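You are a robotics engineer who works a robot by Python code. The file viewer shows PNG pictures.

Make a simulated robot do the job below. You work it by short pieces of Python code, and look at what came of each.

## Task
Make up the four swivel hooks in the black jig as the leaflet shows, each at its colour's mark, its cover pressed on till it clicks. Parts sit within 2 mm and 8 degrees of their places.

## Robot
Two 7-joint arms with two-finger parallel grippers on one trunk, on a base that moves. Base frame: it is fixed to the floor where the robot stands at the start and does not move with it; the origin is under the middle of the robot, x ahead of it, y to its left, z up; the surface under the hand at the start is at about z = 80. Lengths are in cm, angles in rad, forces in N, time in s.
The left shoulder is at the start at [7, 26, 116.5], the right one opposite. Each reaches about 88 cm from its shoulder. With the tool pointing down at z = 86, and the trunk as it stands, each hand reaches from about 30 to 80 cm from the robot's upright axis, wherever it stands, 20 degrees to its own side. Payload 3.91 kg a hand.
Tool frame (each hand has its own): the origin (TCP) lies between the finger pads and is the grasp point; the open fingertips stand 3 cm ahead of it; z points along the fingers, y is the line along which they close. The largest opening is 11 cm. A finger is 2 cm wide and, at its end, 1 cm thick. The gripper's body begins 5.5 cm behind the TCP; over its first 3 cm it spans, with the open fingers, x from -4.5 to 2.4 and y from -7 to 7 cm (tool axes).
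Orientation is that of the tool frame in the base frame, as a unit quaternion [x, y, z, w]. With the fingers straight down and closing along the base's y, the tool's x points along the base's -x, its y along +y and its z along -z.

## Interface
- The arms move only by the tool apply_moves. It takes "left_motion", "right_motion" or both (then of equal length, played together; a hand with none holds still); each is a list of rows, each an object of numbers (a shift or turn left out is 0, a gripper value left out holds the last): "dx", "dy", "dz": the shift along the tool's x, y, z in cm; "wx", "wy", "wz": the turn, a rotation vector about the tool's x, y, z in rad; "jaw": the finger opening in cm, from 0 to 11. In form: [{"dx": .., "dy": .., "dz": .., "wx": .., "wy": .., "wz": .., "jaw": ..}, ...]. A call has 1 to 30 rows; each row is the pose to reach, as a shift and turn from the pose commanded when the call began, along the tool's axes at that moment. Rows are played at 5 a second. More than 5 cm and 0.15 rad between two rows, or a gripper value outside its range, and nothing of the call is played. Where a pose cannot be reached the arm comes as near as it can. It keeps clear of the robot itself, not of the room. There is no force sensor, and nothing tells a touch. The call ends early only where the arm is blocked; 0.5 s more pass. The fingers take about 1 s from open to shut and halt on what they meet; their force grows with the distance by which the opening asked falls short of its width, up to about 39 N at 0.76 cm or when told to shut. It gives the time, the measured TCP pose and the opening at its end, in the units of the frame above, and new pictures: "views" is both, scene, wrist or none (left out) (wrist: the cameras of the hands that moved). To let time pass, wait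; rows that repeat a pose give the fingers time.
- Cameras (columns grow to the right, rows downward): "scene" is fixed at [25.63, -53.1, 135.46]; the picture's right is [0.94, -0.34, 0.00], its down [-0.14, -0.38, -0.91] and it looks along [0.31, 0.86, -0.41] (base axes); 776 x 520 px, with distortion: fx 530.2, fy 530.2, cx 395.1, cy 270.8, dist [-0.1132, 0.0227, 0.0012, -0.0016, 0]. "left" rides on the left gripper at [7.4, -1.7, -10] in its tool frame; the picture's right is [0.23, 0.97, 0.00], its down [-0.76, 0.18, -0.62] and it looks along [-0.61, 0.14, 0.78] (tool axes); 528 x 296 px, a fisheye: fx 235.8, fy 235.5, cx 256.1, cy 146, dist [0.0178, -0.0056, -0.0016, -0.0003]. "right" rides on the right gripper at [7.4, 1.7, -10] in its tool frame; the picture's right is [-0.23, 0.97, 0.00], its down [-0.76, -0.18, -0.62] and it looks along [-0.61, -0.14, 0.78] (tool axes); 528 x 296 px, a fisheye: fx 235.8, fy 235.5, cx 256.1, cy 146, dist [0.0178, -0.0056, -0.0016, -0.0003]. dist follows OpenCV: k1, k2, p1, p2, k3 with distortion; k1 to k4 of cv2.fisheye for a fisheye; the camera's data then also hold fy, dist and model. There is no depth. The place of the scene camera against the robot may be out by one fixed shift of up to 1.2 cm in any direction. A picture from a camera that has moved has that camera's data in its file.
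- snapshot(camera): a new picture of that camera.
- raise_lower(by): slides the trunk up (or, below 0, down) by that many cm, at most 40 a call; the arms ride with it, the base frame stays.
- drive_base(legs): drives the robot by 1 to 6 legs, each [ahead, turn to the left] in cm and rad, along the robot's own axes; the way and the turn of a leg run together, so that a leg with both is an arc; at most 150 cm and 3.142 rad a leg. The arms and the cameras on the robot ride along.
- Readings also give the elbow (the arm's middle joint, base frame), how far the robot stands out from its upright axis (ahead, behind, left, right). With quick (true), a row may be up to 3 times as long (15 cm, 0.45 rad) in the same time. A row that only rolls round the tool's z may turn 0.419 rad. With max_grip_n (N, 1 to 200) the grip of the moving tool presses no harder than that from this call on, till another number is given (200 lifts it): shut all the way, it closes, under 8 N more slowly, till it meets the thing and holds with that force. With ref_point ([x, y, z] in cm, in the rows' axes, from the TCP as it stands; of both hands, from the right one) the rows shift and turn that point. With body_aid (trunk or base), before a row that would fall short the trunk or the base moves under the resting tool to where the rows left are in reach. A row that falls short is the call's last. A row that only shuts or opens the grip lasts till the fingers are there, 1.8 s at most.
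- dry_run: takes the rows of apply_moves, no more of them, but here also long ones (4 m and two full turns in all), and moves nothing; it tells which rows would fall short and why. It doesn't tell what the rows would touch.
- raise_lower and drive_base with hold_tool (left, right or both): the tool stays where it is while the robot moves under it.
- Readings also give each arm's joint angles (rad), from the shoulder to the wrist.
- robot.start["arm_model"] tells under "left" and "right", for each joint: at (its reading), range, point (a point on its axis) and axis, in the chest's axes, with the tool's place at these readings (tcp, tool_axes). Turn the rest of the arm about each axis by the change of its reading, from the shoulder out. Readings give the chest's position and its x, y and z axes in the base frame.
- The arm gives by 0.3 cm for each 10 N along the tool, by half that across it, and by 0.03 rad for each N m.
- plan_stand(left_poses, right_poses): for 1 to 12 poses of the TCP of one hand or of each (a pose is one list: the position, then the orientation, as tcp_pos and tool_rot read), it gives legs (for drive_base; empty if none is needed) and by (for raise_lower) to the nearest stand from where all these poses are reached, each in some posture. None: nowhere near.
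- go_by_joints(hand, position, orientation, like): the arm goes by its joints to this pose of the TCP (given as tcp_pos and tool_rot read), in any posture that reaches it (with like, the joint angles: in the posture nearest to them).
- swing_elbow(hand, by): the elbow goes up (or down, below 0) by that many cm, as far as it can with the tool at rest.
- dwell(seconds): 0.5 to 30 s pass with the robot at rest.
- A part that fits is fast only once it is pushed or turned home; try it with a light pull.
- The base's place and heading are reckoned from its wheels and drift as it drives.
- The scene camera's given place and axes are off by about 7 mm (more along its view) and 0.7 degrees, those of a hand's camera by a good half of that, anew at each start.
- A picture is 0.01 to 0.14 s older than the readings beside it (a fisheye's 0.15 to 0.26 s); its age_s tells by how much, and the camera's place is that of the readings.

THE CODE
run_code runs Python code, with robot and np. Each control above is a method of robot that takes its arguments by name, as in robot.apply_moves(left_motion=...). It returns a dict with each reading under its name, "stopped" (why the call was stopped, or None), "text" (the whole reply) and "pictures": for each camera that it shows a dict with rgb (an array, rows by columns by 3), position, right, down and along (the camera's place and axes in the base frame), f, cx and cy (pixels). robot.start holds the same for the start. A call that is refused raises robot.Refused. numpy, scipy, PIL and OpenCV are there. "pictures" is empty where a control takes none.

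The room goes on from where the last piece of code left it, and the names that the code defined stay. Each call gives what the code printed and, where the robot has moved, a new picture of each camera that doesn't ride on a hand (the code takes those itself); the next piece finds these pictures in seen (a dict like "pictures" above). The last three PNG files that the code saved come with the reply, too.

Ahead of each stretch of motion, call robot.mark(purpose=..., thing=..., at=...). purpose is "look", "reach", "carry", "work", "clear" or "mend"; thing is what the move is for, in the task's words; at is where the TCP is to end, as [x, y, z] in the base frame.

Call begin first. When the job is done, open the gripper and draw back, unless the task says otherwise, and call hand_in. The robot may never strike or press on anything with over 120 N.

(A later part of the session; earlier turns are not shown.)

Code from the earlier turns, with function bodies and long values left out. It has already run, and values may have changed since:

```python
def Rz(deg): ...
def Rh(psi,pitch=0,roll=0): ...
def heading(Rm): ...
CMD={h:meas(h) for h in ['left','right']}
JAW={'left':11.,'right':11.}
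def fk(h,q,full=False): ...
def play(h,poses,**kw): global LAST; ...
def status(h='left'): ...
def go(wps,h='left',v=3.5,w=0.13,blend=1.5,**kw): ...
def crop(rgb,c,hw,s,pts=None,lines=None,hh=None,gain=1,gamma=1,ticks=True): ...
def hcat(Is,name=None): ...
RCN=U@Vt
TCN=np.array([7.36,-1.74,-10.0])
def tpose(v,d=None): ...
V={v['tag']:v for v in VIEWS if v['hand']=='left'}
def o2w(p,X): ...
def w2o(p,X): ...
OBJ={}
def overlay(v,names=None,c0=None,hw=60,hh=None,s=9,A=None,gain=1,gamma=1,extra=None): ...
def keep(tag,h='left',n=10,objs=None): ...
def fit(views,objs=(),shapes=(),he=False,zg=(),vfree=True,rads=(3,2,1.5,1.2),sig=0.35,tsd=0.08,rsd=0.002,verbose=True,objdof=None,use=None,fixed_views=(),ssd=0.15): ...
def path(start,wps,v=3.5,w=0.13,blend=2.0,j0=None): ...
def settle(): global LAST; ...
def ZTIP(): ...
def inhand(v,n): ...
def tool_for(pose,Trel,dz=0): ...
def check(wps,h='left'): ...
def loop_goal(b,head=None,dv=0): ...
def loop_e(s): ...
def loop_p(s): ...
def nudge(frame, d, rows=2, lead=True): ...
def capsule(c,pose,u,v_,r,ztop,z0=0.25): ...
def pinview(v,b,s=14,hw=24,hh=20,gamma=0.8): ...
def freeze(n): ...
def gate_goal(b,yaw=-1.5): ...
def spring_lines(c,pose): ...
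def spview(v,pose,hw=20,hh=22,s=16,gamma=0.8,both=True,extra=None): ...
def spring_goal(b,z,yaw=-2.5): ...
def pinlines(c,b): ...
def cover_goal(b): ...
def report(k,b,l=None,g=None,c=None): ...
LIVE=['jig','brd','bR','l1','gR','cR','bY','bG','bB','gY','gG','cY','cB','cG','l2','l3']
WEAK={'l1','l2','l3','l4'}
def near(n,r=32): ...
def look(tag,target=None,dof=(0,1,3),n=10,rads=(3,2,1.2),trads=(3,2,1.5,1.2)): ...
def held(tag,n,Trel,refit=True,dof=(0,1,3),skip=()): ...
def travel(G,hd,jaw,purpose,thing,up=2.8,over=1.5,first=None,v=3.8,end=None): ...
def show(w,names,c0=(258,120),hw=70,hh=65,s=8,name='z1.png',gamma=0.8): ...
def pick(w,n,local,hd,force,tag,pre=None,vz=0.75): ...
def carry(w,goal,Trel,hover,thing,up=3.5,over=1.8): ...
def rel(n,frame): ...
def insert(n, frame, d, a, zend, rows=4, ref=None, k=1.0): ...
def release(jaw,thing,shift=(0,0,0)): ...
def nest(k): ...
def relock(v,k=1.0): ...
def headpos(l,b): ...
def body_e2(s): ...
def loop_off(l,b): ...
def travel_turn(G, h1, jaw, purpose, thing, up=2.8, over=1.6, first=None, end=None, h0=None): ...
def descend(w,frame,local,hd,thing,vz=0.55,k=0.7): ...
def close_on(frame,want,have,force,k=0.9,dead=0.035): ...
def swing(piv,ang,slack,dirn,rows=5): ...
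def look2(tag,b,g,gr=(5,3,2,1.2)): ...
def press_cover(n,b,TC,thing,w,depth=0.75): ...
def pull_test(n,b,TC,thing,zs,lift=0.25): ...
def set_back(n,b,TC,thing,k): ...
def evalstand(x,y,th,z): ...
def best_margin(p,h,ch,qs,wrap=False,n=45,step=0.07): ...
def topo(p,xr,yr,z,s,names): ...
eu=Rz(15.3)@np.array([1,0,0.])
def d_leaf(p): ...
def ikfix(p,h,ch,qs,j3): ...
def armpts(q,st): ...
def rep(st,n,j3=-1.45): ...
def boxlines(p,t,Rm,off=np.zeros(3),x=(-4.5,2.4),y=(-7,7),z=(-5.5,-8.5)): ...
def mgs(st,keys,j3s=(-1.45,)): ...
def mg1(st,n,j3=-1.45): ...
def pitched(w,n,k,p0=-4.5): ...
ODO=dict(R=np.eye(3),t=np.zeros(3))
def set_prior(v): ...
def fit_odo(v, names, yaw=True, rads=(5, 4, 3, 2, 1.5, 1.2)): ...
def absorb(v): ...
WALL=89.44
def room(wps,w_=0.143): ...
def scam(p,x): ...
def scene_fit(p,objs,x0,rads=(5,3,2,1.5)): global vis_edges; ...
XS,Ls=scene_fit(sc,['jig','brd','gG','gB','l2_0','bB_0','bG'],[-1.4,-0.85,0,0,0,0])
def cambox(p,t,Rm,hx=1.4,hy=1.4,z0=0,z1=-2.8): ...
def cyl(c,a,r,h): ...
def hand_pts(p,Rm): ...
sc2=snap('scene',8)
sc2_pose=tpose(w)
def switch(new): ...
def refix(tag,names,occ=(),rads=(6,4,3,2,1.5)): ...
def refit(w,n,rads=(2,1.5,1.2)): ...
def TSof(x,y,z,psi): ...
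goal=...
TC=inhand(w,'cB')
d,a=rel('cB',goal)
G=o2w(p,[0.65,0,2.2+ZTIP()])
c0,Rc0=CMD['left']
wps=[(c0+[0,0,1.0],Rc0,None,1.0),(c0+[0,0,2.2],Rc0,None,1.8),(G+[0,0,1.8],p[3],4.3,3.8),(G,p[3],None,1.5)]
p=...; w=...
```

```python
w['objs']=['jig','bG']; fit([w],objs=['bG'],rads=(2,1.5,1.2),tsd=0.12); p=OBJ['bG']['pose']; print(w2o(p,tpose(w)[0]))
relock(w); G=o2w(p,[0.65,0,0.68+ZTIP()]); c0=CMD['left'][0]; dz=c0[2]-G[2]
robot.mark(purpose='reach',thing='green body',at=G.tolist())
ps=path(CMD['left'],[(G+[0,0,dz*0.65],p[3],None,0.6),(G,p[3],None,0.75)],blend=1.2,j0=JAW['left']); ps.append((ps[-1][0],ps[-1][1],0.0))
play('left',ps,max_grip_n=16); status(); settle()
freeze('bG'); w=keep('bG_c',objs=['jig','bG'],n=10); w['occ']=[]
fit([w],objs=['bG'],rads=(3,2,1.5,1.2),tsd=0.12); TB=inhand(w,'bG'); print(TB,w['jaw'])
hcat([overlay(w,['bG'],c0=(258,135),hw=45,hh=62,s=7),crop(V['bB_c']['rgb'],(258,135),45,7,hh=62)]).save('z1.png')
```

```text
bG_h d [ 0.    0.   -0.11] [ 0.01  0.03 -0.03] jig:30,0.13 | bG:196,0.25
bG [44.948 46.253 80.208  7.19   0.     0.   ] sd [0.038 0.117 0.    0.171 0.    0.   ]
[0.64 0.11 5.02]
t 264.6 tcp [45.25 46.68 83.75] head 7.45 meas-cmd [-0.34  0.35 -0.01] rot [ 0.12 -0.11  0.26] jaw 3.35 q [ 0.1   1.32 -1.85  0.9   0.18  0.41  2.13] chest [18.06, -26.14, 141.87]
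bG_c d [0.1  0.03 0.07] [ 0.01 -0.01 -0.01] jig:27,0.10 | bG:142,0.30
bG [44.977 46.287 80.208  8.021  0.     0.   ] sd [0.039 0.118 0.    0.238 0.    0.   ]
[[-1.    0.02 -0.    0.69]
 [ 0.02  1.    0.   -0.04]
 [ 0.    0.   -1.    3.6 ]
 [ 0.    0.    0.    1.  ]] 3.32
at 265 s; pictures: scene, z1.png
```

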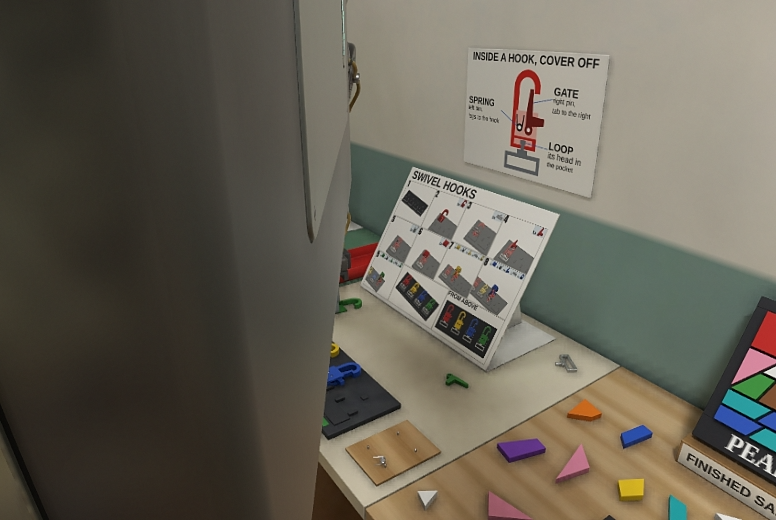

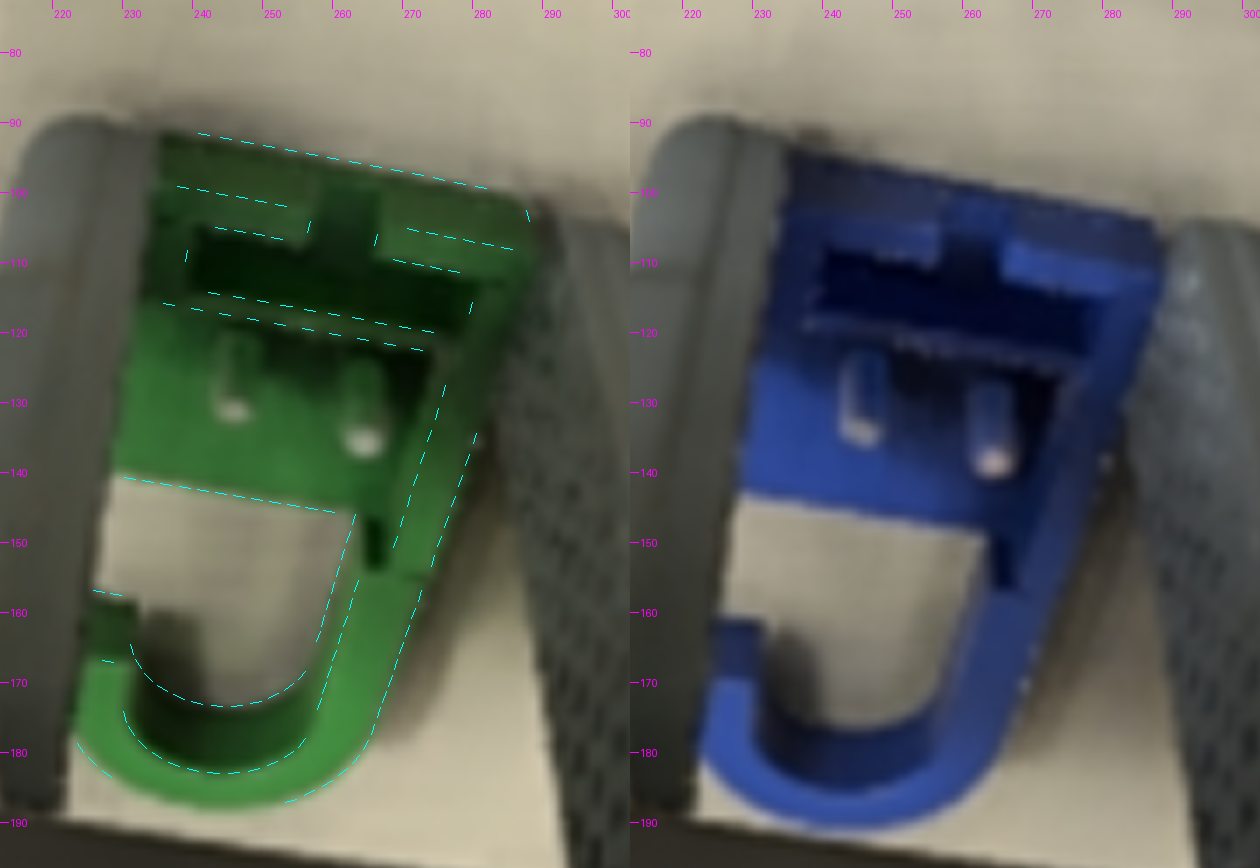

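```python
relock(w); switch(dict(R=Rz(-0.272),t=np.array([0.24,-0.06,0])))
goal=nest(3).copy(); goal[:3]=o2w(goal,[0.12,0,0]); goal[5]=-5
t1,R1=tool_for(goal,TB,0.95); print(t1,R1[:,2])
ok=travel(t1,R1,None,'carry','green body',up=3.9,over=1.7,end=t1-[0.2,0.05,0.87])
w=held('bG_p1','bG',TB); d,a=rel('bG',nest(3)); print('nose z',w2o(nest(3),o2w(OBJ['bG']['pose'],[3.78,0.4,0])))
show(w,['bG','jig','bB','cB'],c0=(290,110),hw=120,hh=85,s=5,gamma=0.6)
```

```text
[40.3  12.85 85.75] [ 0.09  0.03 -1.  ]
t 268.3 tcp [39.88 13.06 85.69] head 14.47 meas-cmd [-0.42  0.21 -0.06] rot [0.13 0.29 0.04] jaw 3.32 q [ 0.27  1.3  -1.88  2.07  0.14 -0.81  2.1 ] chest [17.97, -26.13, 141.92]
bG_p1 d [-0.07 -0.05 -0.06] [-0.01 -0.11  0.03] jig:484,0.42 | brd:137,0.29 | bR:66,0.20 | gR:38,0.14 | cR:54,0.29 | bY:70,0.29 | bB:20,0.86 | gY:45,0.39 | cY:77,0.53 | cB:63,0.55
true-cmd [-0.22 -0.09 -0.02] [ 0.05  0.2  -0.14] jaw 3.32
slip in grip [ 0.    0.01 -0.  ] [-0.08  0.    0.  ] edges 141 / 147
bG offset from goal [-0.12 -0.01  0.93] yaw -0.22 tilt [ 0.1  -4.82]
nose z [3.64 0.37 1.24]
at 269 s; pictures: scene, z1.png
```

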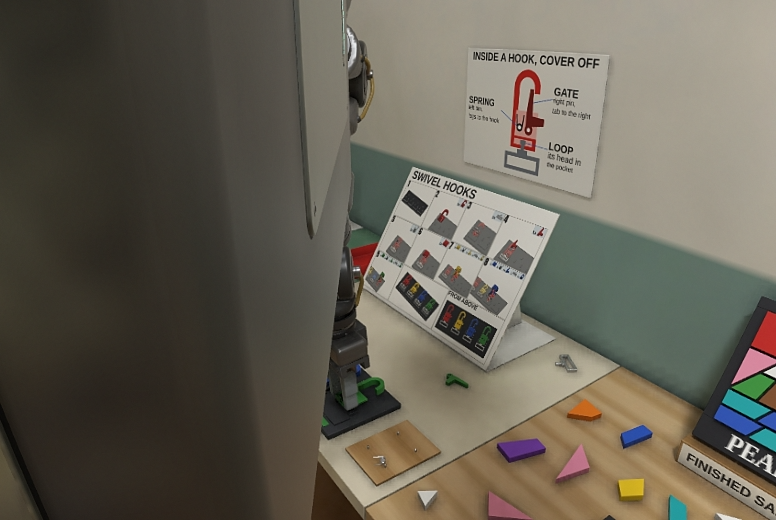

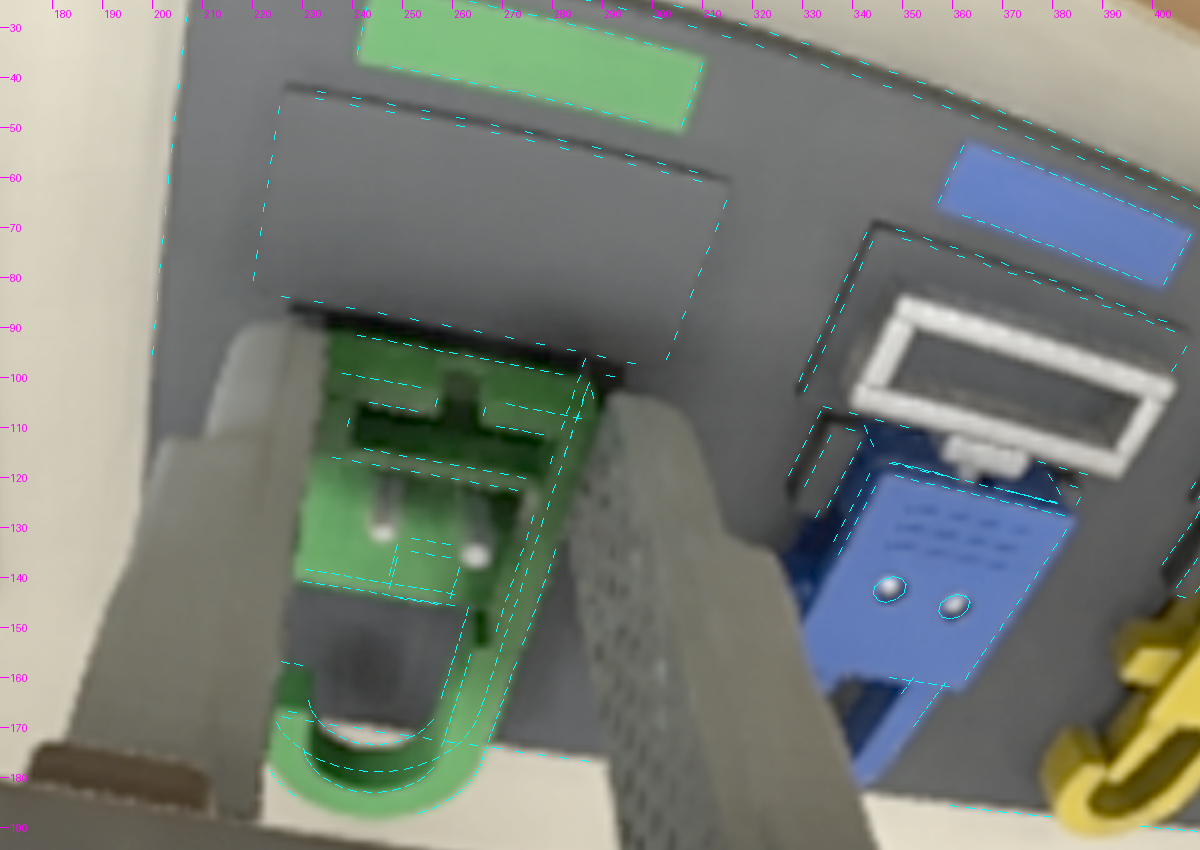

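```python
TB=inhand(w,'bG'); c0,Rc0=CMD['left']; U=Rz(nest(3)[3]); Q=Rz(-a); piv=OBJ['bG']['pose'][:3]
tg=[(0.06,0,0.82),(0.10,0,0.55),(0.10,0,0.27),(0.08,0,0.11),(-0.04,0,0.08),(-0.16,0,0.08)]
ps=[(piv+Q@(c0-piv)+U@(np.array(s)-d),Q@Rc0,None) for s in tg]
robot.mark(purpose='carry',thing='green body',at=ps[-1][0].tolist())
play('left',ps); status(); settle()
w=held('bG_p2','bG',TB); d,a=rel('bG',nest(3)); print('nose',w2o(nest(3),o2w(OBJ['bG']['pose'],[3.78,0.4,0])))
show(w,['bG','jig'],c0=(262,130),hw=65,hh=65,s=7,gamma=0.6)
```

```text
t 270.2 tcp [39.79 13.11 84.96] head 14.47 meas-cmd [-0.47  0.25  0.05] rot [ 0.13  0.29 -0.18] jaw 3.32 q [ 0.27  1.28 -1.87  2.04  0.13 -0.8   2.1 ] chest [17.95, -26.15, 141.92]
bG_p2 d [ 0.07 -0.05 -0.05] [ 0.04 -0.05  0.04] jig:468,0.39 | brd:156,0.26 | bR:70,0.22 | gR:34,0.14 | cR:54,0.19 | bY:71,0.28 | bB:21,1.10 | gY:43,0.32 | cY:82,0.61 | cB:65,0.72
true-cmd [-0.08 -0.11 -0.01] [ 0.08  0.22 -0.33] jaw 3.32
slip in grip [-0.01 -0.    0.  ] [0.01 0.   0.  ] edges 129 / 133
bG offset from goal [-0.04 -0.05  0.09] yaw -0.19 tilt [ 0.14 -4.81]
nose [3.73 0.34 0.41]
at 271 s; pictures: scene, z1.png
```

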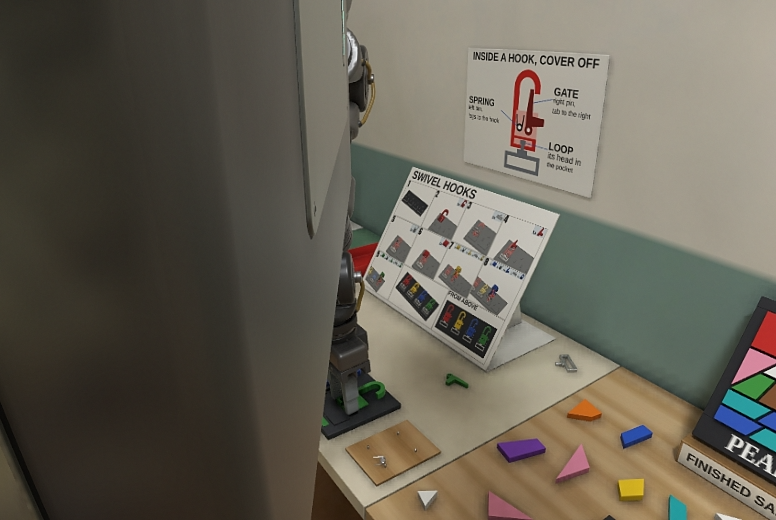

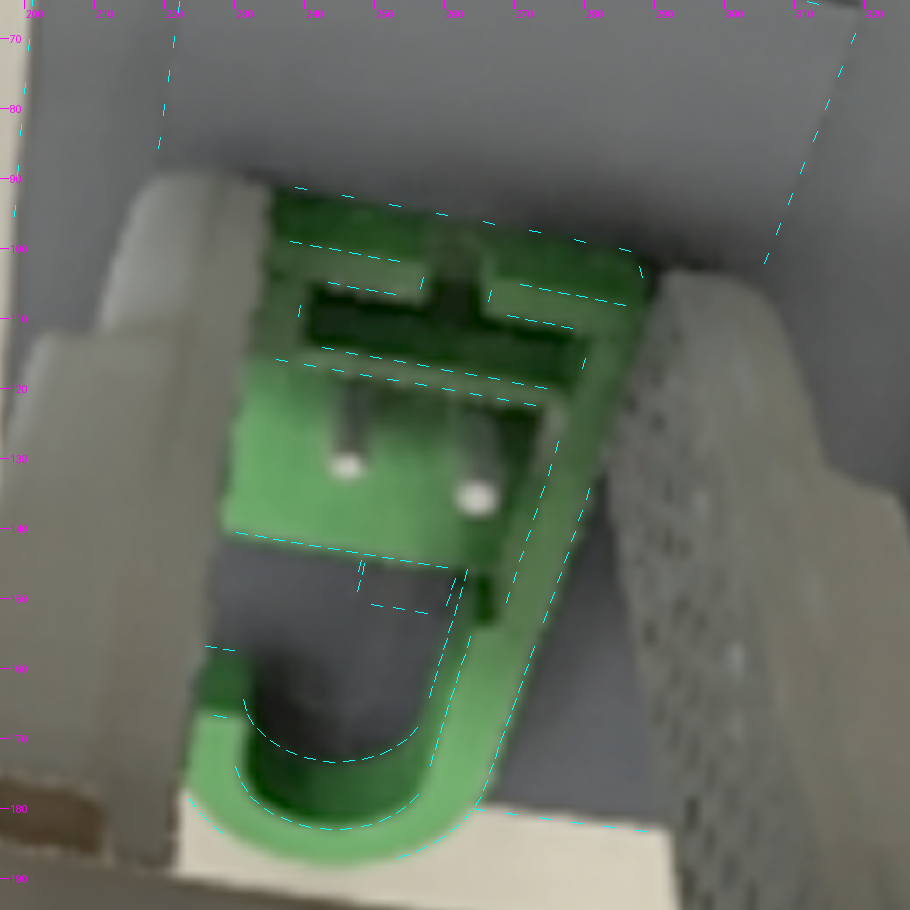

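```python
release(5.7,'green body')
OBJ['bG']['pose']=nest(3).copy(); OBJ['bG']['pose'][:3]=o2w(nest(3),[-0.05,-0.03,0]); OBJ['bG']['zg']='nest'
w=look('bG_r','bG'); report(3,'bG')
show(w,['bG'],c0=(262,130),hw=65,hh=62,s=8,gamma=0.6)
```

```text
t 271.5 tcp [39.79 13.12 84.94] head 15.06 meas-cmd [-0.47  0.26  0.03] rot [-0.01  0.26  0.4 ] jaw 5.66 q [ 0.26  1.28 -1.87  2.04  0.13 -0.79  2.12] chest [17.95, -26.15, 141.92]
bG_r d [ 0.08 -0.02 -0.06] [ 0.05 -0.09  0.03] jig:489,0.38 | brd:129,0.26 | bR:65,0.17 | gR:37,0.10 | cR:53,0.16 | bY:62,0.31 | bB:16,1.47 | gY:46,0.44 | cY:81,0.60 | cB:39,0.57
true-cmd [-0.07 -0.1  -0.03] [0.07 0.22 0.17] jaw 5.66
bG [39.8  12.65 81.15 15.53  0.    0.  ] moved [ 0.01 -0.01  0.  ] 0.21 edges 179 / 185
body in nest [-0.04 -0.04  0.  ] 0.2
at 272 s; pictures: scene, z1.png
```

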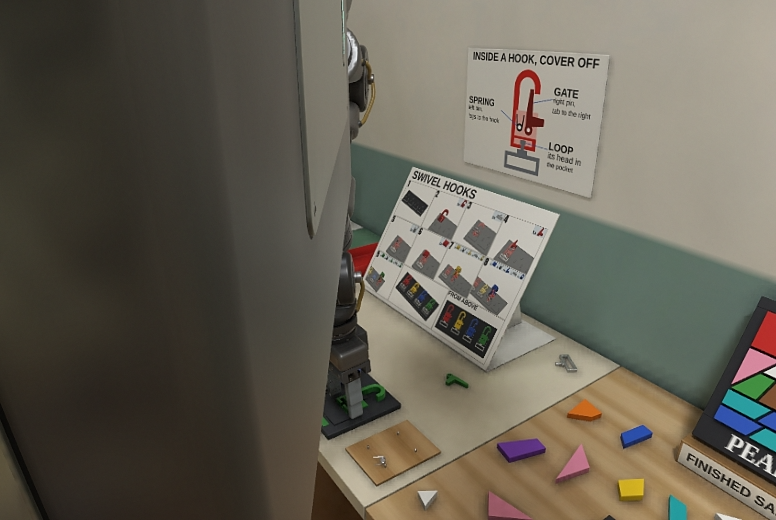

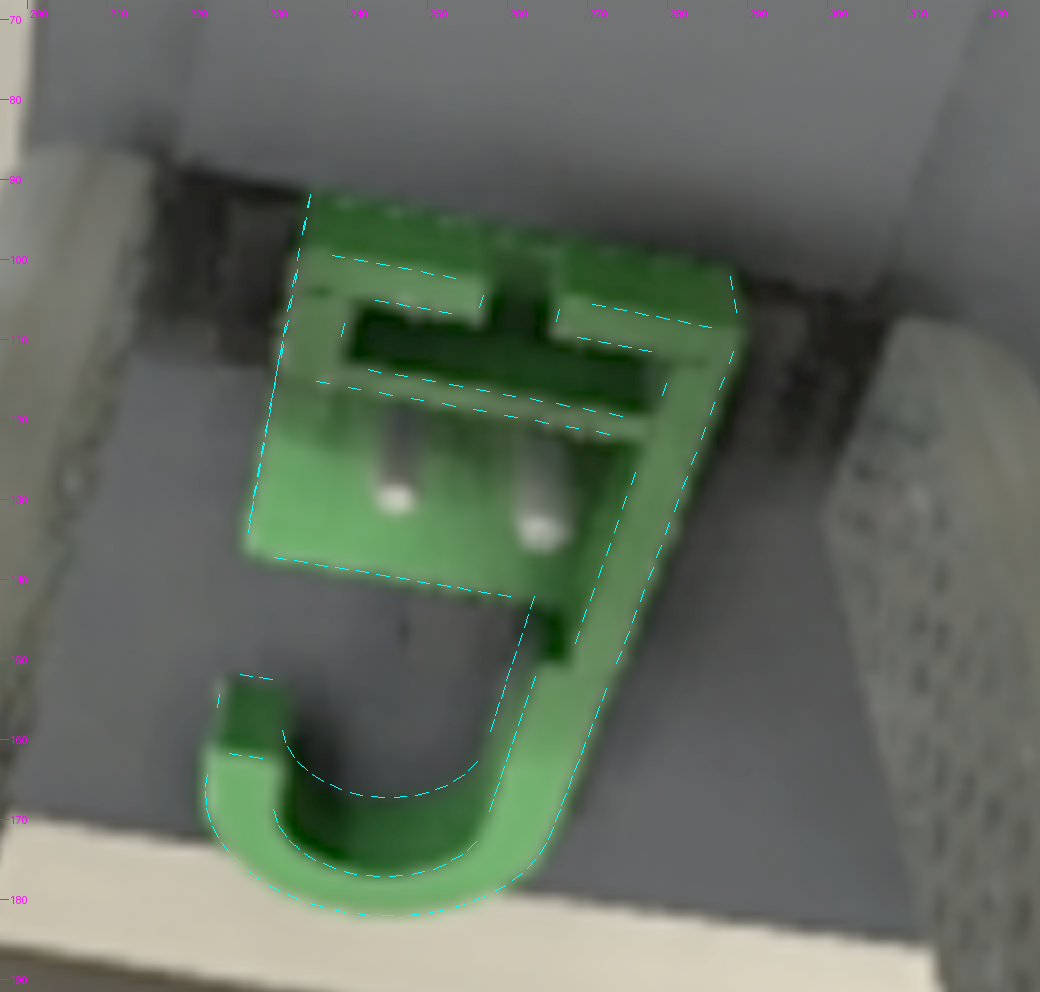

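```python
def check3d(n,tags):
    p0=OBJ[n]['pose'].copy(); z0=OBJ[n]['zg']; OBJ[n]['zg']=None; vs=[V[t] for t in tags if n in V[t]['objs']]
    fit(vs,objs=[n],objdof={n:[0,1,2,3,4,5]},rads=(2,1.5,1.2),vfree=False,use=[n],verbose=0)
    p=OBJ[n]['pose'].copy(); print(n,len(vs),'views; z over jig',round(p[2]-OBJ['jig']['pose'][2],2),'tilt',p[4:].round(2),'in jig',w2o(OBJ['jig']['pose'],p[:3])); OBJ[n]['pose']=p0; OBJ[n]['zg']=z0
check3d('cB',['B_done','bG_p1','bG_p2','bG_r'])
check3d('cY',['Y_done','bB_p1','bB_r','gB_p1','S2_r','B_done','bG_r'])
check3d('cR',['R_done','gY_h','Y_done','bB_r','S2_r','cB_h','bG_r'])
v=V['gB_h']; OBJ['l4']['pose']=np.array([81.5,12.1,80.208,160,0,0.]); v['objs']=['gG','l4']
fit([v],objs=['l4'],rads=(2,1.5,1.2),vfree=False,use=['l4'])
overlay(v,['l4'],c0=(432,42),hw=36,hh=40,s=10).save('z1.png')
```

```text
cB 4 views; z over jig 1.43 tilt [-0.8  -0.64] in jig [  0.01 -15.21   1.43]
cY 7 views; z over jig 1.42 tilt [-0.22 -0.32] in jig [-0.04 -7.57  1.42]
cR 7 views; z over jig 1.43 tilt [-0.13 -0.36] in jig [-0.   -0.05  1.43]
gB_h d [ 0.    0.   -0.01] [ 0.04 -0.03  0.  ] l4:122,0.36
l4 [ 81.449  12.063  80.208 164.149   0.      0.   ] sd [0.007 0.011 0.    0.294 0.    0.   ]
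at 272 s; pictures: z1.png
```

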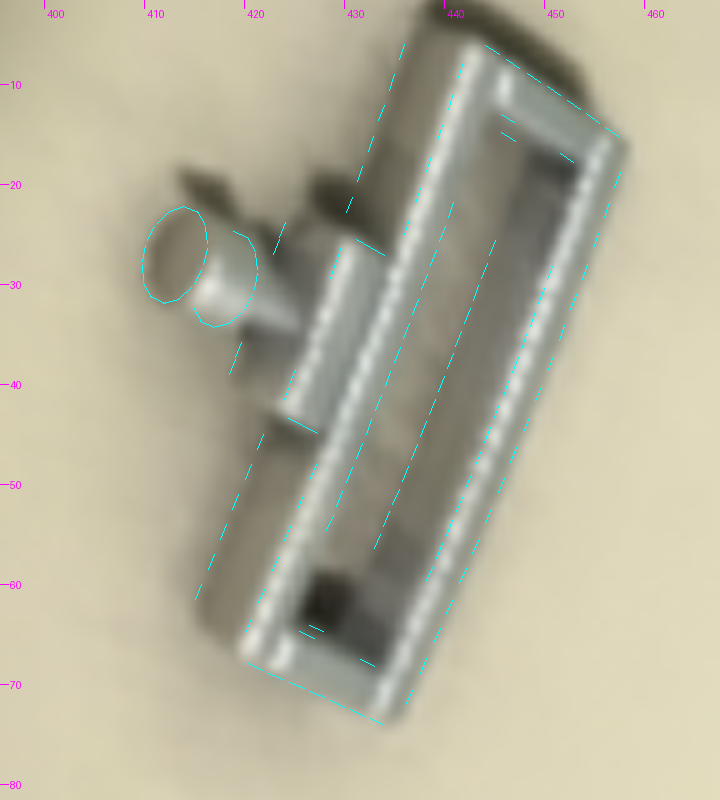

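```python
t,Rm=sc2_pose; SC2=scam(sc2,XS)
Ls=boxlines(SC2,t,Rm,x=(-2.4,2.4),y=(-5.3,5.3),z=(-5.5,-10.5))+[(l,(255,255,0,200)) for l in boxlines(SC2,t,Rm,x=(-4.5,-2.4),y=(-1.5,1.5),z=(-7.0,-10.5))]
crop(sc2['rgb'],(533,300),50,7,hh=75,gamma=0.55,lines=Ls).save('z1.png')
def hand_pts(p,Rm):
    P_=[[x,y,z] for x in (-2.4,2.4) for y in (-5.4,5.4) for z in (-5.5,-8,-10.5)]+[[-4.5,y,z] for y in (-1.7,1.7) for z in (-7.0,-10.5)]
    P_+=[TCN+RCN.T@[x,y,z] for x in (-1.3,1.3) for y in (-1.3,1.3) for z in (0,-2.7)]
    P_+=[[3.7*np.cos(a),3.7*np.sin(a),z] for a in np.linspace(0,6.28,12) for z in (-11,-15)]
    return p+np.array(P_)@Rm.T
STN=(18.0,-26.15,np.degrees(-0.287),141.9)
def wrist_room(p,Rm,j3):
    x,y,th,z=STN; q,e=ikfix(Rz(-th)@(p-[x,y,0]-[0.1,-0.4,0]),heading(Rm)-th,np.array([0,0,z]),np.array(V['gB_h']['q']),j3)
    P_=armpts(q,STN)+[0.1,-0.4,0]; ax=(Rz(th)@fk('left',q,True)[3].T).T
    S=np.vstack([c for i in (4,5) for c in cyl(P_[i],ax[i],3.6,3.8)]); fa=min(d_leaf(P_[3]+(P_[4]-P_[3])*f) for f in np.linspace(0,1,11))-4.2
    return f"e{e:.1f} q{q.round(2)} drums: leaf {min(d_leaf(s) for s in S):.1f} wall {WALL-(S@eu).max():.1f} forearm {fa:.1f}"
p=OBJ['l4']['pose']; hd=p[3]-180
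for h in (0.2,1.6,3):
    G=o2w(p,[0,0,h+ZTIP()]); H_=hand_pts(G,Rh(hd)); print(h,'hand: leaf %.1f wall %.1f'%(min(d_leaf(x) for x in H_),WALL-(H_@eu).max()))
    for j3 in (-1.45,-1.8,-2.1): print('   ',wrist_room(G,Rh(hd),j3))
```

```text
0.2 hand: leaf 3.4 wall 2.8
    e0.0 q[ 0.9   0.69 -1.45  0.52 -0.98  0.02  1.39] drums: leaf 2.6 wall 2.9 forearm 3.9
    e0.0 q[ 0.99  0.71 -1.8   0.64 -0.84  0.19  1.63] drums: leaf 2.1 wall 2.5 forearm 5.0
    e0.0 q[ 1.07  0.71 -2.1   0.73 -0.68  0.3   1.85] drums: leaf 2.1 wall 2.5 forearm 5.4
1.6 hand: leaf 3.6 wall 2.8
    e0.0 q[ 0.92  0.75 -1.45  0.64 -1.   -0.01  1.44] drums: leaf 2.6 wall 2.8 forearm 4.4
    e0.0 q[ 1.02  0.76 -1.8   0.73 -0.86  0.15  1.66] drums: leaf 2.0 wall 2.5 forearm 5.3
    e0.0 q[ 1.11  0.75 -2.1   0.81 -0.7   0.26  1.86] drums: leaf 1.9 wall 2.5 forearm 5.8
3 hand: leaf 3.8 wall 2.8
    e0.0 q[ 0.94  0.79 -1.45  0.73 -1.02 -0.04  1.48] drums: leaf 2.8 wall 2.6 forearm 5.1
    e0.0 q[ 1.05  0.8  -1.8   0.81 -0.88  0.12  1.68] drums: leaf 2.1 wall 2.5 forearm 5.9
    e0.0 q[ 1.15  0.78 -2.1   0.88 -0.72  0.23  1.87] drums: leaf 1.9 wall 2.5 forearm 6.4
at 272 s; pictures: z1.png
```

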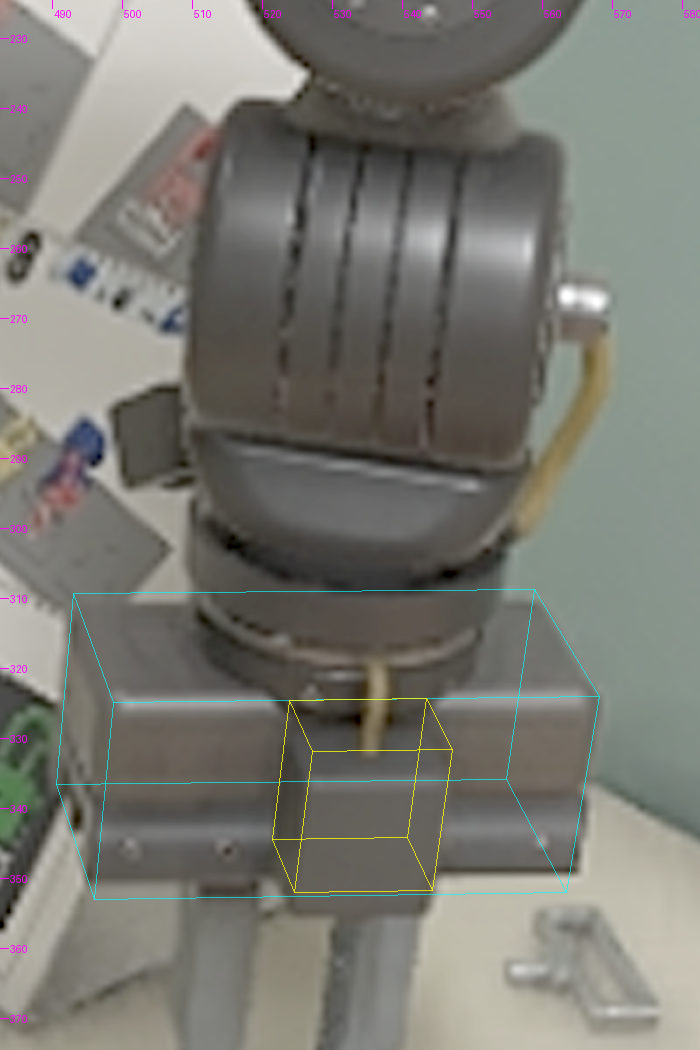

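```python
w=V['bG_r']; relock(w); ODO3=dict(R=ODO['R'].copy(),t=ODO['t']+[0.05,-0.03,0]); switch(dict(R=Rz(-0.27),t=np.array([0.06,-0.1,0])))
G=o2w(p,[0,0,1.7+ZTIP()]); c0,Rc0=CMD['left']
wps=[(c0+[0,0,1.3],Rc0,None,1.2),(c0+[1.0,-0.3,3.0],12,None,1.9),(np.array([64,5.5,87.6]),-8,5.9,3.8),(np.array([77.5,8.2,86.6]),hd,None,3.4),(G+[-0.5,-0.5,0.7],hd,None,2.0),(G,hd,None,0.9)]
room(wps)
pp=path(CMD['left'],wps,3.5,0.143,1.5,j0=5.7)
for a_ in pp[-8::2]: print(a_[0],wrist_room(a_[0],a_[1],-1.8))
print(check(wps))
```

```text
leaflet [5.8 4.4 3.8 3.6 3.6 4.3 3.9 3.7] min 3.6 wall min 2.8
[69.15  6.53 87.22] e0.0 q[ 1.01  1.02 -1.8   1.55 -0.84 -0.27  2.13] drums: leaf 11.9 wall 14.1 forearm 12.5
[75.61  7.84 86.73] e0.0 q[ 1.05  0.92 -1.8   1.26 -0.86 -0.1   1.93] drums: leaf 7.3 wall 8.6 forearm 9.3
[79.45 10.1  85.97] e0.0 q[ 1.05  0.84 -1.8   0.99 -0.86  0.03  1.78] drums: leaf 4.1 wall 4.9 forearm 7.0
[81.3  11.91 84.99] e0.0 q[ 1.03  0.77 -1.8   0.77 -0.86  0.14  1.67] drums: leaf 2.2 wall 2.7 forearm 5.5
True
at 272 s; pictures: scene
```

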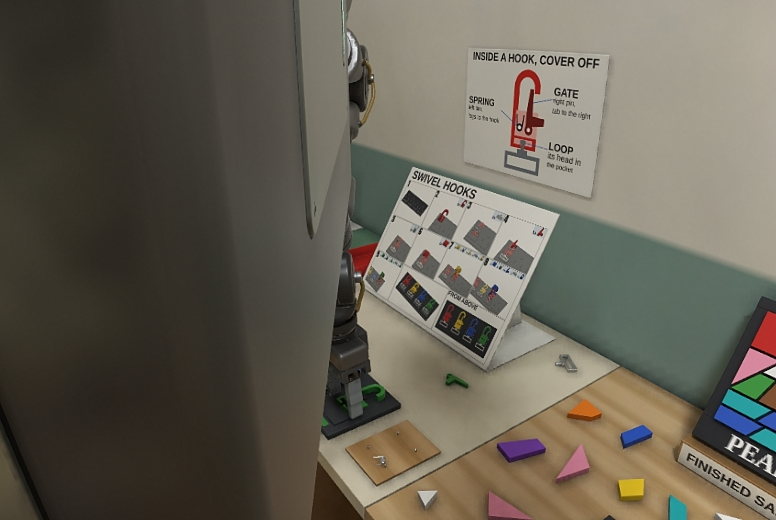

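```python
robot.mark(purpose='reach',thing='loop for the green hook',at=(G-[0,0,1.5]).tolist())
go(wps,w=0.143,max_grip_n=200); settle()
w=keep('l4_h',objs=['l4'],n=10); w['occ']=[]
overlay(w,['l4'],c0=(262,100),hw=130,hh=95,s=4,gamma=0.8).save('z1.png')
```

```text
t 276.1 tcp [81.18 12.46 84.67] head -15.51 meas-cmd [-0.27  0.4  -0.11] rot [-0.02 -0.11  0.34] jaw 5.87 q [ 1.    0.77 -1.74  0.74 -0.88  0.11  1.64] chest [17.95, -26.16, 141.87]
at 277 s; pictures: scene, z1.png
```

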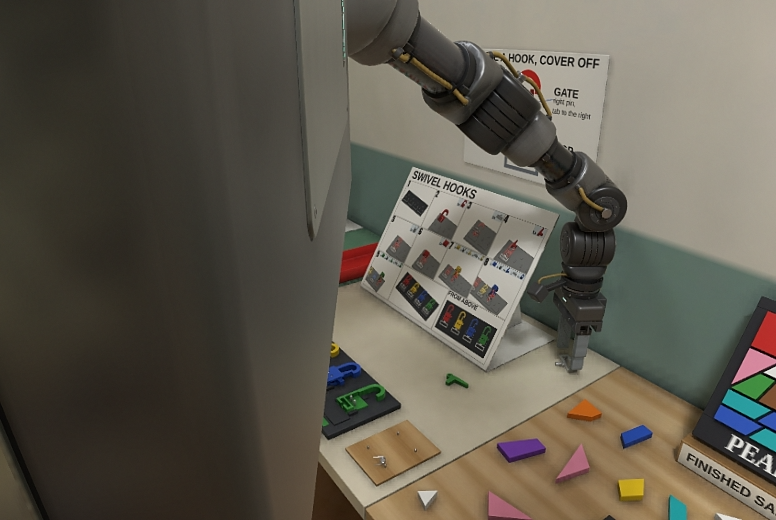

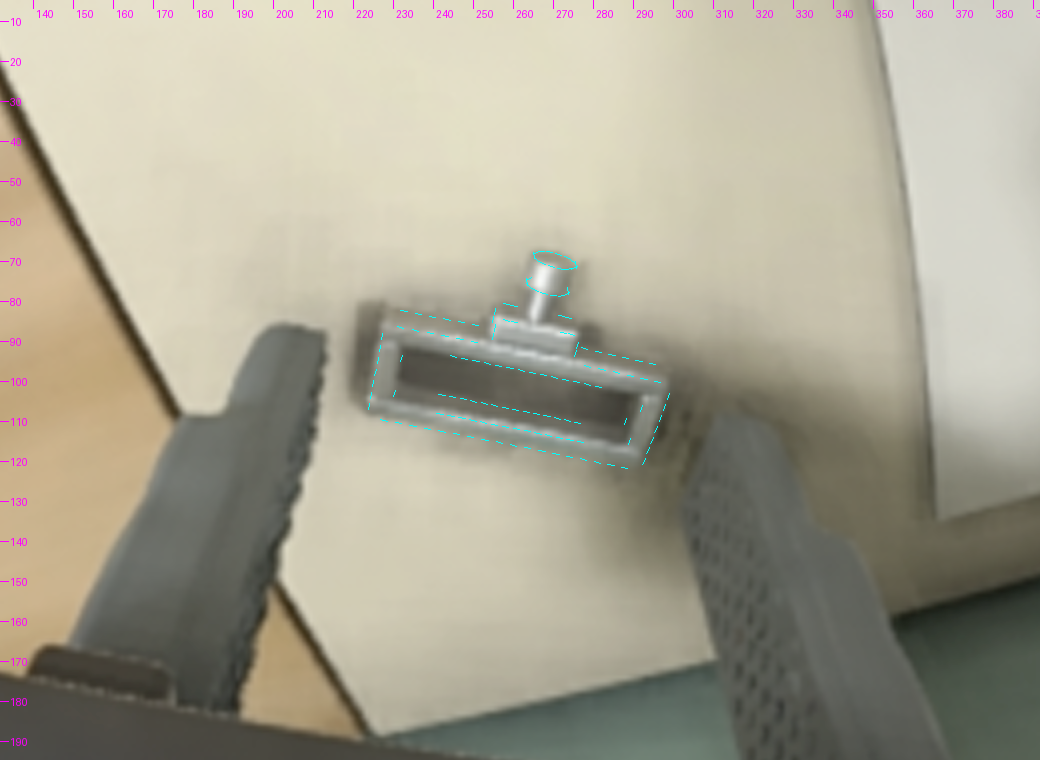

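```python
fit([w],objs=['l4'],rads=(2.5,2,1.5,1.2),tsd=0.1); p=OBJ['l4']['pose']; print(w2o(p,tpose(w)[0]),heading(tpose(w)[1])-p[3]+180, tpose(w)[0]-CMD['left'][0])
relock(w); hd=p[3]-180; G=o2w(p,[0,0,0.22+ZTIP()]); c0=CMD['left'][0]; dz=c0[2]-G[2]
robot.mark(purpose='reach',thing='loop for the green hook',at=G.tolist())
ps=path(CMD['left'],[(G+[0,0,dz*0.65],hd,None,0.6),(G,hd,None,0.75)],blend=1.2,j0=JAW['left']); ps.append((ps[-1][0],ps[-1][1],0.0))
play('left',ps,max_grip_n=14); status(); settle()
freeze('l4'); w=keep('l4_c',objs=['l4'],n=10); w['occ']=[]
fit([w],objs=['l4'],rads=(2.5,2,1.5,1.2),tsd=0.1); TL=inhand(w,'l4'); print(TL,w['jaw'])
hcat([overlay(w,['l4'],c0=(260,103),hw=48,hh=40,s=7),crop(V['l3_c']['rgb'],(260,103),48,7,hh=40)]).save('z1.png')
```

```text
l4_h d [0.   0.   0.07] [ 0.    0.01 -0.  ] l4:134,0.36
l4 [ 81.403  12.021  80.208 164.648   0.      0.   ] sd [0.103 0.101 0.    0.288 0.    0.   ]
[0.05 0.07 4.53] -0.3375462471037167 [-0.12 -0.1  -0.05]
t 279.0 tcp [81.16 12.49 83.46] head -15.40 meas-cmd [-0.24  0.47  0.16] rot [-0.03 -0.23 -0.05] jaw 4.75 q [ 0.98  0.73 -1.75  0.65 -0.86  0.15  1.61] chest [17.95, -26.16, 141.87]
l4_c d [-0.    0.   -0.02] [ 0.    0.02 -0.  ] l4:117,0.40
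l4 [ 81.413  11.956  80.208 164.582   0.      0.   ] sd [0.103 0.101 0.    0.306 0.    0.   ]
[[ 1.   -0.   -0.   -0.02]
 [-0.   -1.    0.   -0.01]
 [-0.   -0.   -1.    3.25]
 [ 0.    0.    0.    1.  ]] 4.75
at 280 s; pictures: scene, z1.png
```

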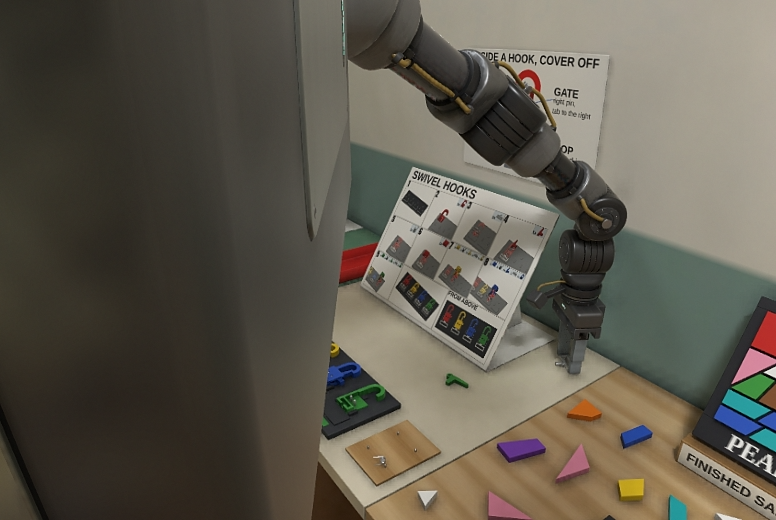

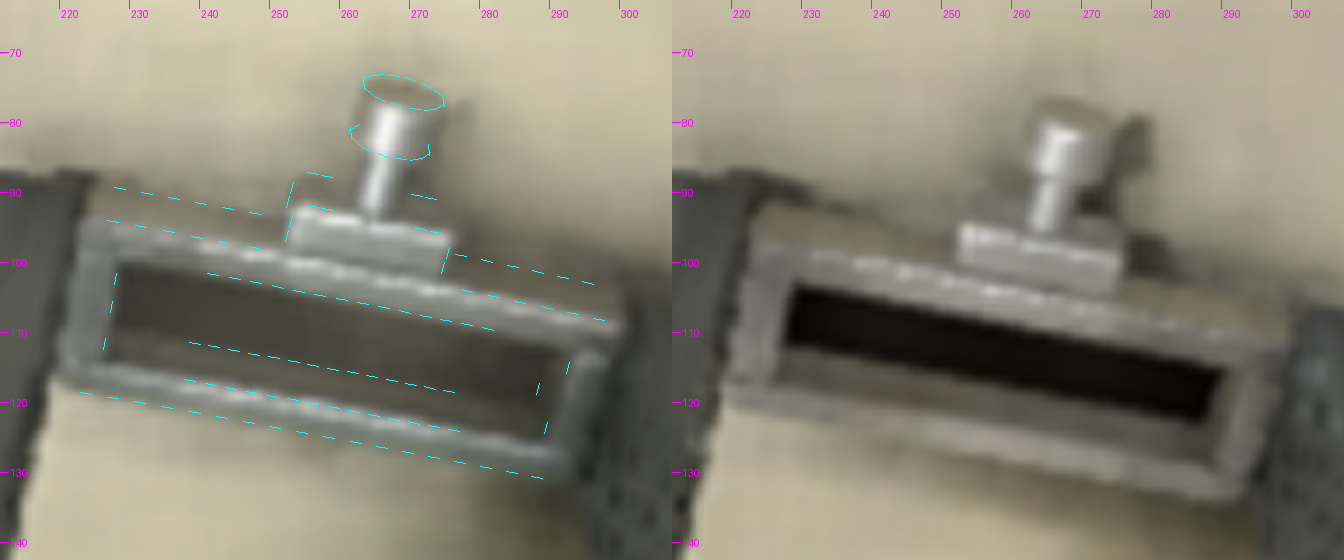

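```python
relock(w); c0,Rc0=CMD['left']; h0=heading(Rc0); switch(ODO3); c0,Rc0=CMD['left']
goal=loop_goal('bG'); t1,R1=tool_for(goal,TL,1.35); h1=heading(R1); print(t1,h1)
wps=[(c0+[0,0,1.0],Rc0,None,0.9),(c0+[-0.8,-0.8,2.2],Rc0,None,1.6),(np.array([77.0,7.6,86.8]),h0-3,None,3.0),(np.array([67,3.5,87.8]),-42,None,3.6),(np.array([52,7.5,88.2]),-102,None,3.6),(t1+[0.8,-0.3,1.7],h1+6,None,3.6),(t1,R1,None,1.3)]
room(wps)
if check(wps):
    robot.mark(purpose='carry',thing='loop for the green hook',at=(t1-[0,0,1.35]).tolist())
    go(wps,w=0.143); settle()
    if 'l4' not in LIVE: LIVE.append('l4')
    WEAK=list(WEAK)+['l4']
    v=refix('l4_p0',['jig','bG','cB','cY','brd'])
    w=held('l4_p1','l4',TL); refit(w,'bG'); d,a,X=loop_off('l4','bG')
    show(w,['l4','bG'],c0=(262,80),hw=62,hh=62,s=8,gamma=0.65)
```

```text
[38.38 12.26 85.99] -164.73873042945016
leaflet [19.4 21.  21.8 22.5 23.4 23.9 23.7 23.7] min 3.6 wall min 2.7
t 285.0 tcp [38.07 12.71 86.13] head -164.60 meas-cmd [-0.31  0.45  0.14] rot [0.16 0.14 0.14] jaw 4.75 q [ 0.5   1.29 -2.14  2.08  0.06 -0.76 -0.9 ] chest [17.94, -26.15, 141.87]
odo fit [-0.13  0.01 -0.01] [0.   0.   0.01] [('jig', 362), ('bG', 105), ('cB', 49), ('cY', 66), ('brd', 137)]
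ODO [ 0.16 -0.08  0.  ] -0.2650874587392167
l4_p1 d [ 0.   -0.01 -0.02] [0.05 0.07 0.  ] jig:347,0.34 | brd:137,0.37 | bY:16,0.49 | bG:105,0.31 | gY:17,0.99 | cY:66,0.48 | cB:48,0.47 | gB:8,0.81
true-cmd [-0.09  0.06  0.11] [ 0.19  0.18 -0.06] jaw 4.75
slip in grip [-0.01 -0.02  0.  ] [-0.23  0.    0.  ] edges 121 / 127
bG refit [0.02 0.01 0.  ] -0.23
head from/to [0.31 0.06 1.69] [0.77 0.06 1.69]
head offset [-0.1   0.06  1.41] yaw -0.05
at 286 s; pictures: scene, z1.png
```

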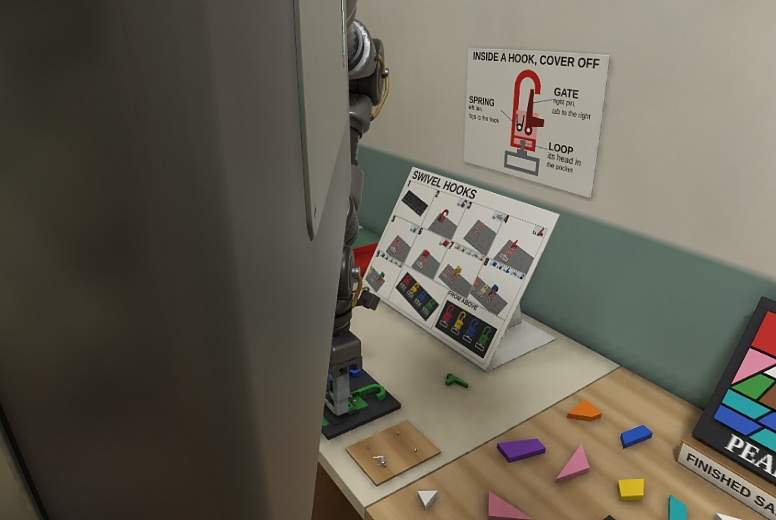

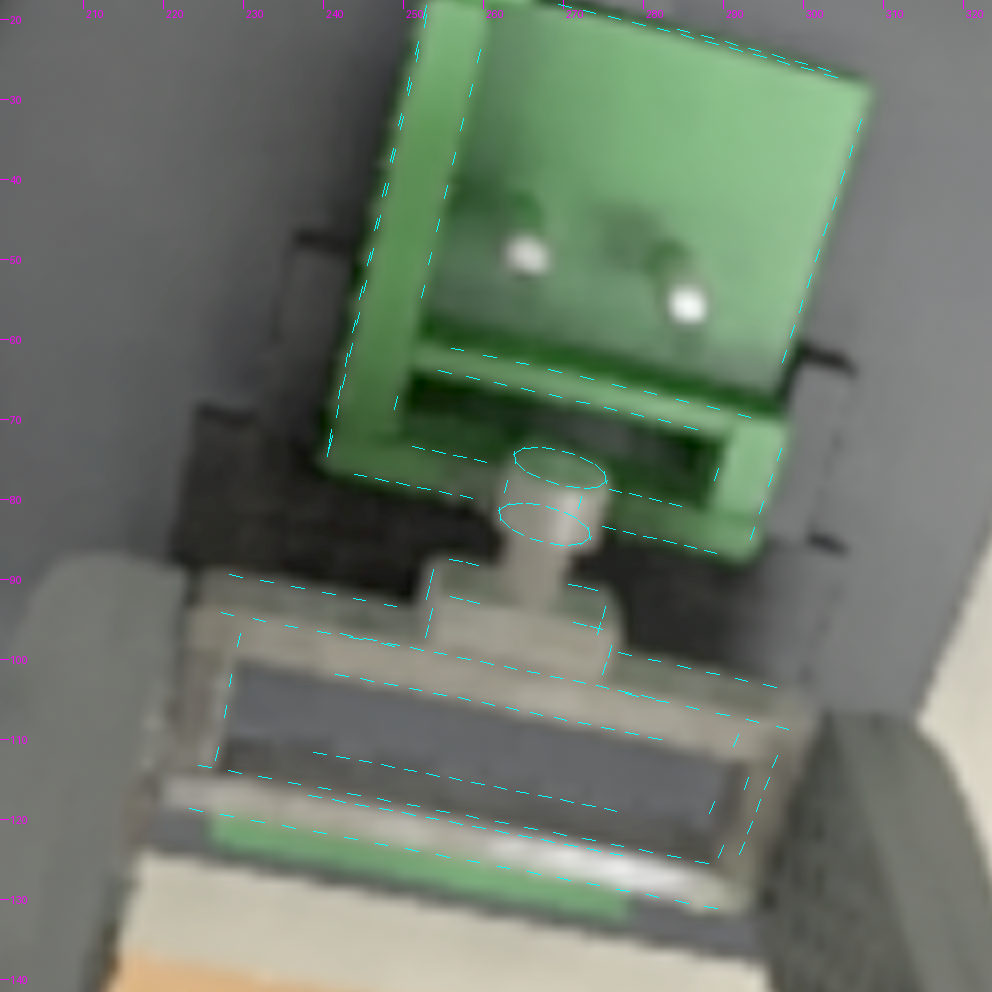

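```python
TL=inhand(w,'l4'); pb=OBJ['bG']['pose']
robot.mark(purpose='carry',thing='loop for the green hook',at=(CMD['left'][0]-[0,0,d[2]]).tolist())
insert('l4',pb,d*[0.95,0.9,1],a,0.78,rows=4,ref=X)
w=held('l4_p2','l4',TL); refit(w,'bG'); d,a,X=loop_off('l4','bG')
show(w,['l4','bG'],c0=(266,85),hw=42,hh=38,s=12,gamma=0.65)
```

```text
t 286.6 tcp [38.21 12.54 85.39] head -164.71 meas-cmd [-0.28  0.32  0.04] rot [ 0.14  0.26 -0.03] jaw 4.75 q [ 0.5   1.27 -2.14  2.06  0.05 -0.75 -0.89] chest [17.96, -26.15, 141.87]
l4_p2 d [0.01 0.01 0.03] [0.   0.11 0.04] jig:320,0.34 | brd:134,0.38 | bY:17,0.78 | bG:111,0.35 | bB:4,0.91 | gY:23,0.89 | cY:62,0.47 | cB:46,0.50 | gB:13,0.90
true-cmd [-0.02  0.07  0.07] [ 0.14  0.24 -0.09] jaw 4.75
slip in grip [0. 0. 0.] [0.07 0.   0.  ] edges 121 / 127
bG refit [ 0.01 -0.    0.  ] 0.1
head from/to [ 0.47 -0.01  1.02] [ 0.93 -0.01  1.01]
head offset [ 0.05 -0.01  0.74] yaw -0.06
at 287 s; pictures: scene, z1.png
```

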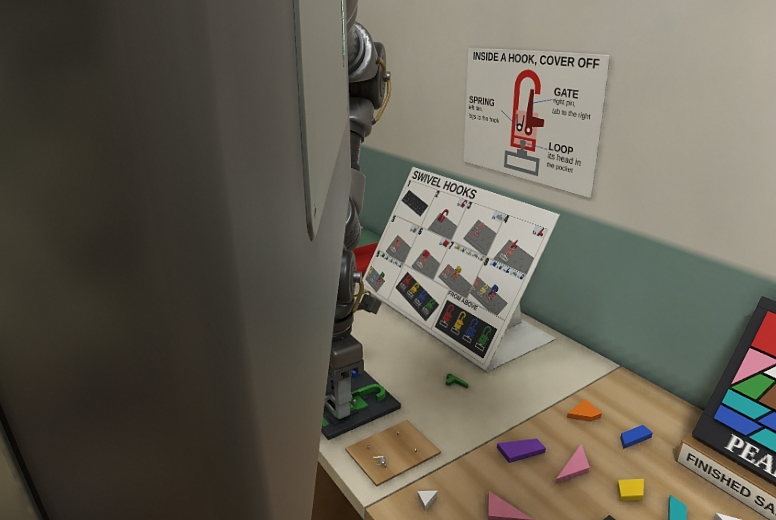

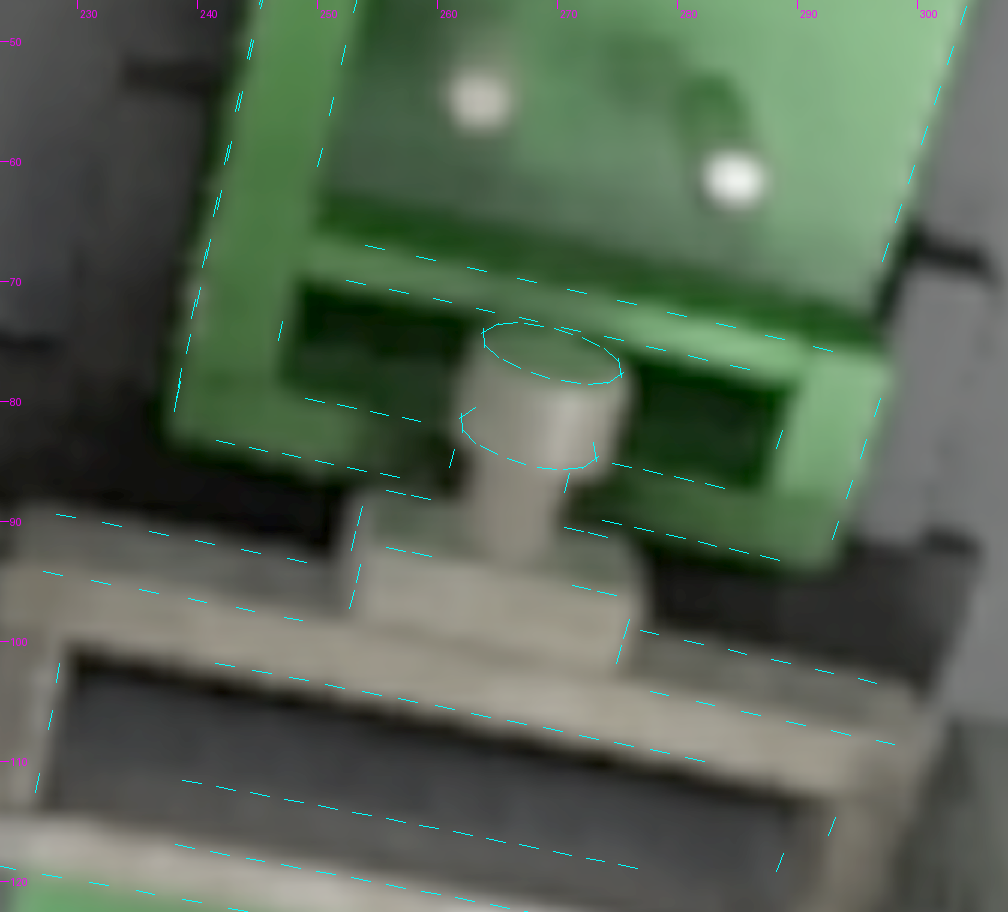

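```python
insert('l4',pb,d*[1.0,0.5,1],0,-0.02,rows=4,ref=X)
w=held('l4_p3','l4',TL); refit(w,'bG'); d,a,X=loop_off('l4','bG')
show(w,['l4','bG'],c0=(262,92),hw=48,hh=42,s=10,gamma=0.65)
```

```text
t 288.1 tcp [38.1  12.6  84.76] head -164.60 meas-cmd [-0.34  0.39  0.16] rot [0.14 0.26 0.08] jaw 4.75 q [ 0.49  1.25 -2.14  2.04  0.06 -0.74 -0.89] chest [17.95, -26.16, 141.87]
l4_p3 d [ 0.07 -0.03  0.  ] [-0.04  0.17  0.04] jig:337,0.37 | brd:134,0.45 | bY:15,0.52 | bG:112,0.30 | bB:4,0.93 | gY:25,0.63 | cY:60,0.48 | cB:57,0.51 | gB:15,0.67
true-cmd [0.04 0.08 0.11] [ 0.03  0.28 -0.08] jaw 4.75
slip in grip [0. 0. 0.] [0.15 0.   0.  ] edges 104 / 108
bG refit [0.01 0.   0.  ] -0.03
head from/to [ 0.46 -0.02  0.3 ] [ 0.92 -0.01  0.3 ]
head offset [ 0.04 -0.01  0.02] yaw 0.07
at 289 s; pictures: scene, z1.png
```

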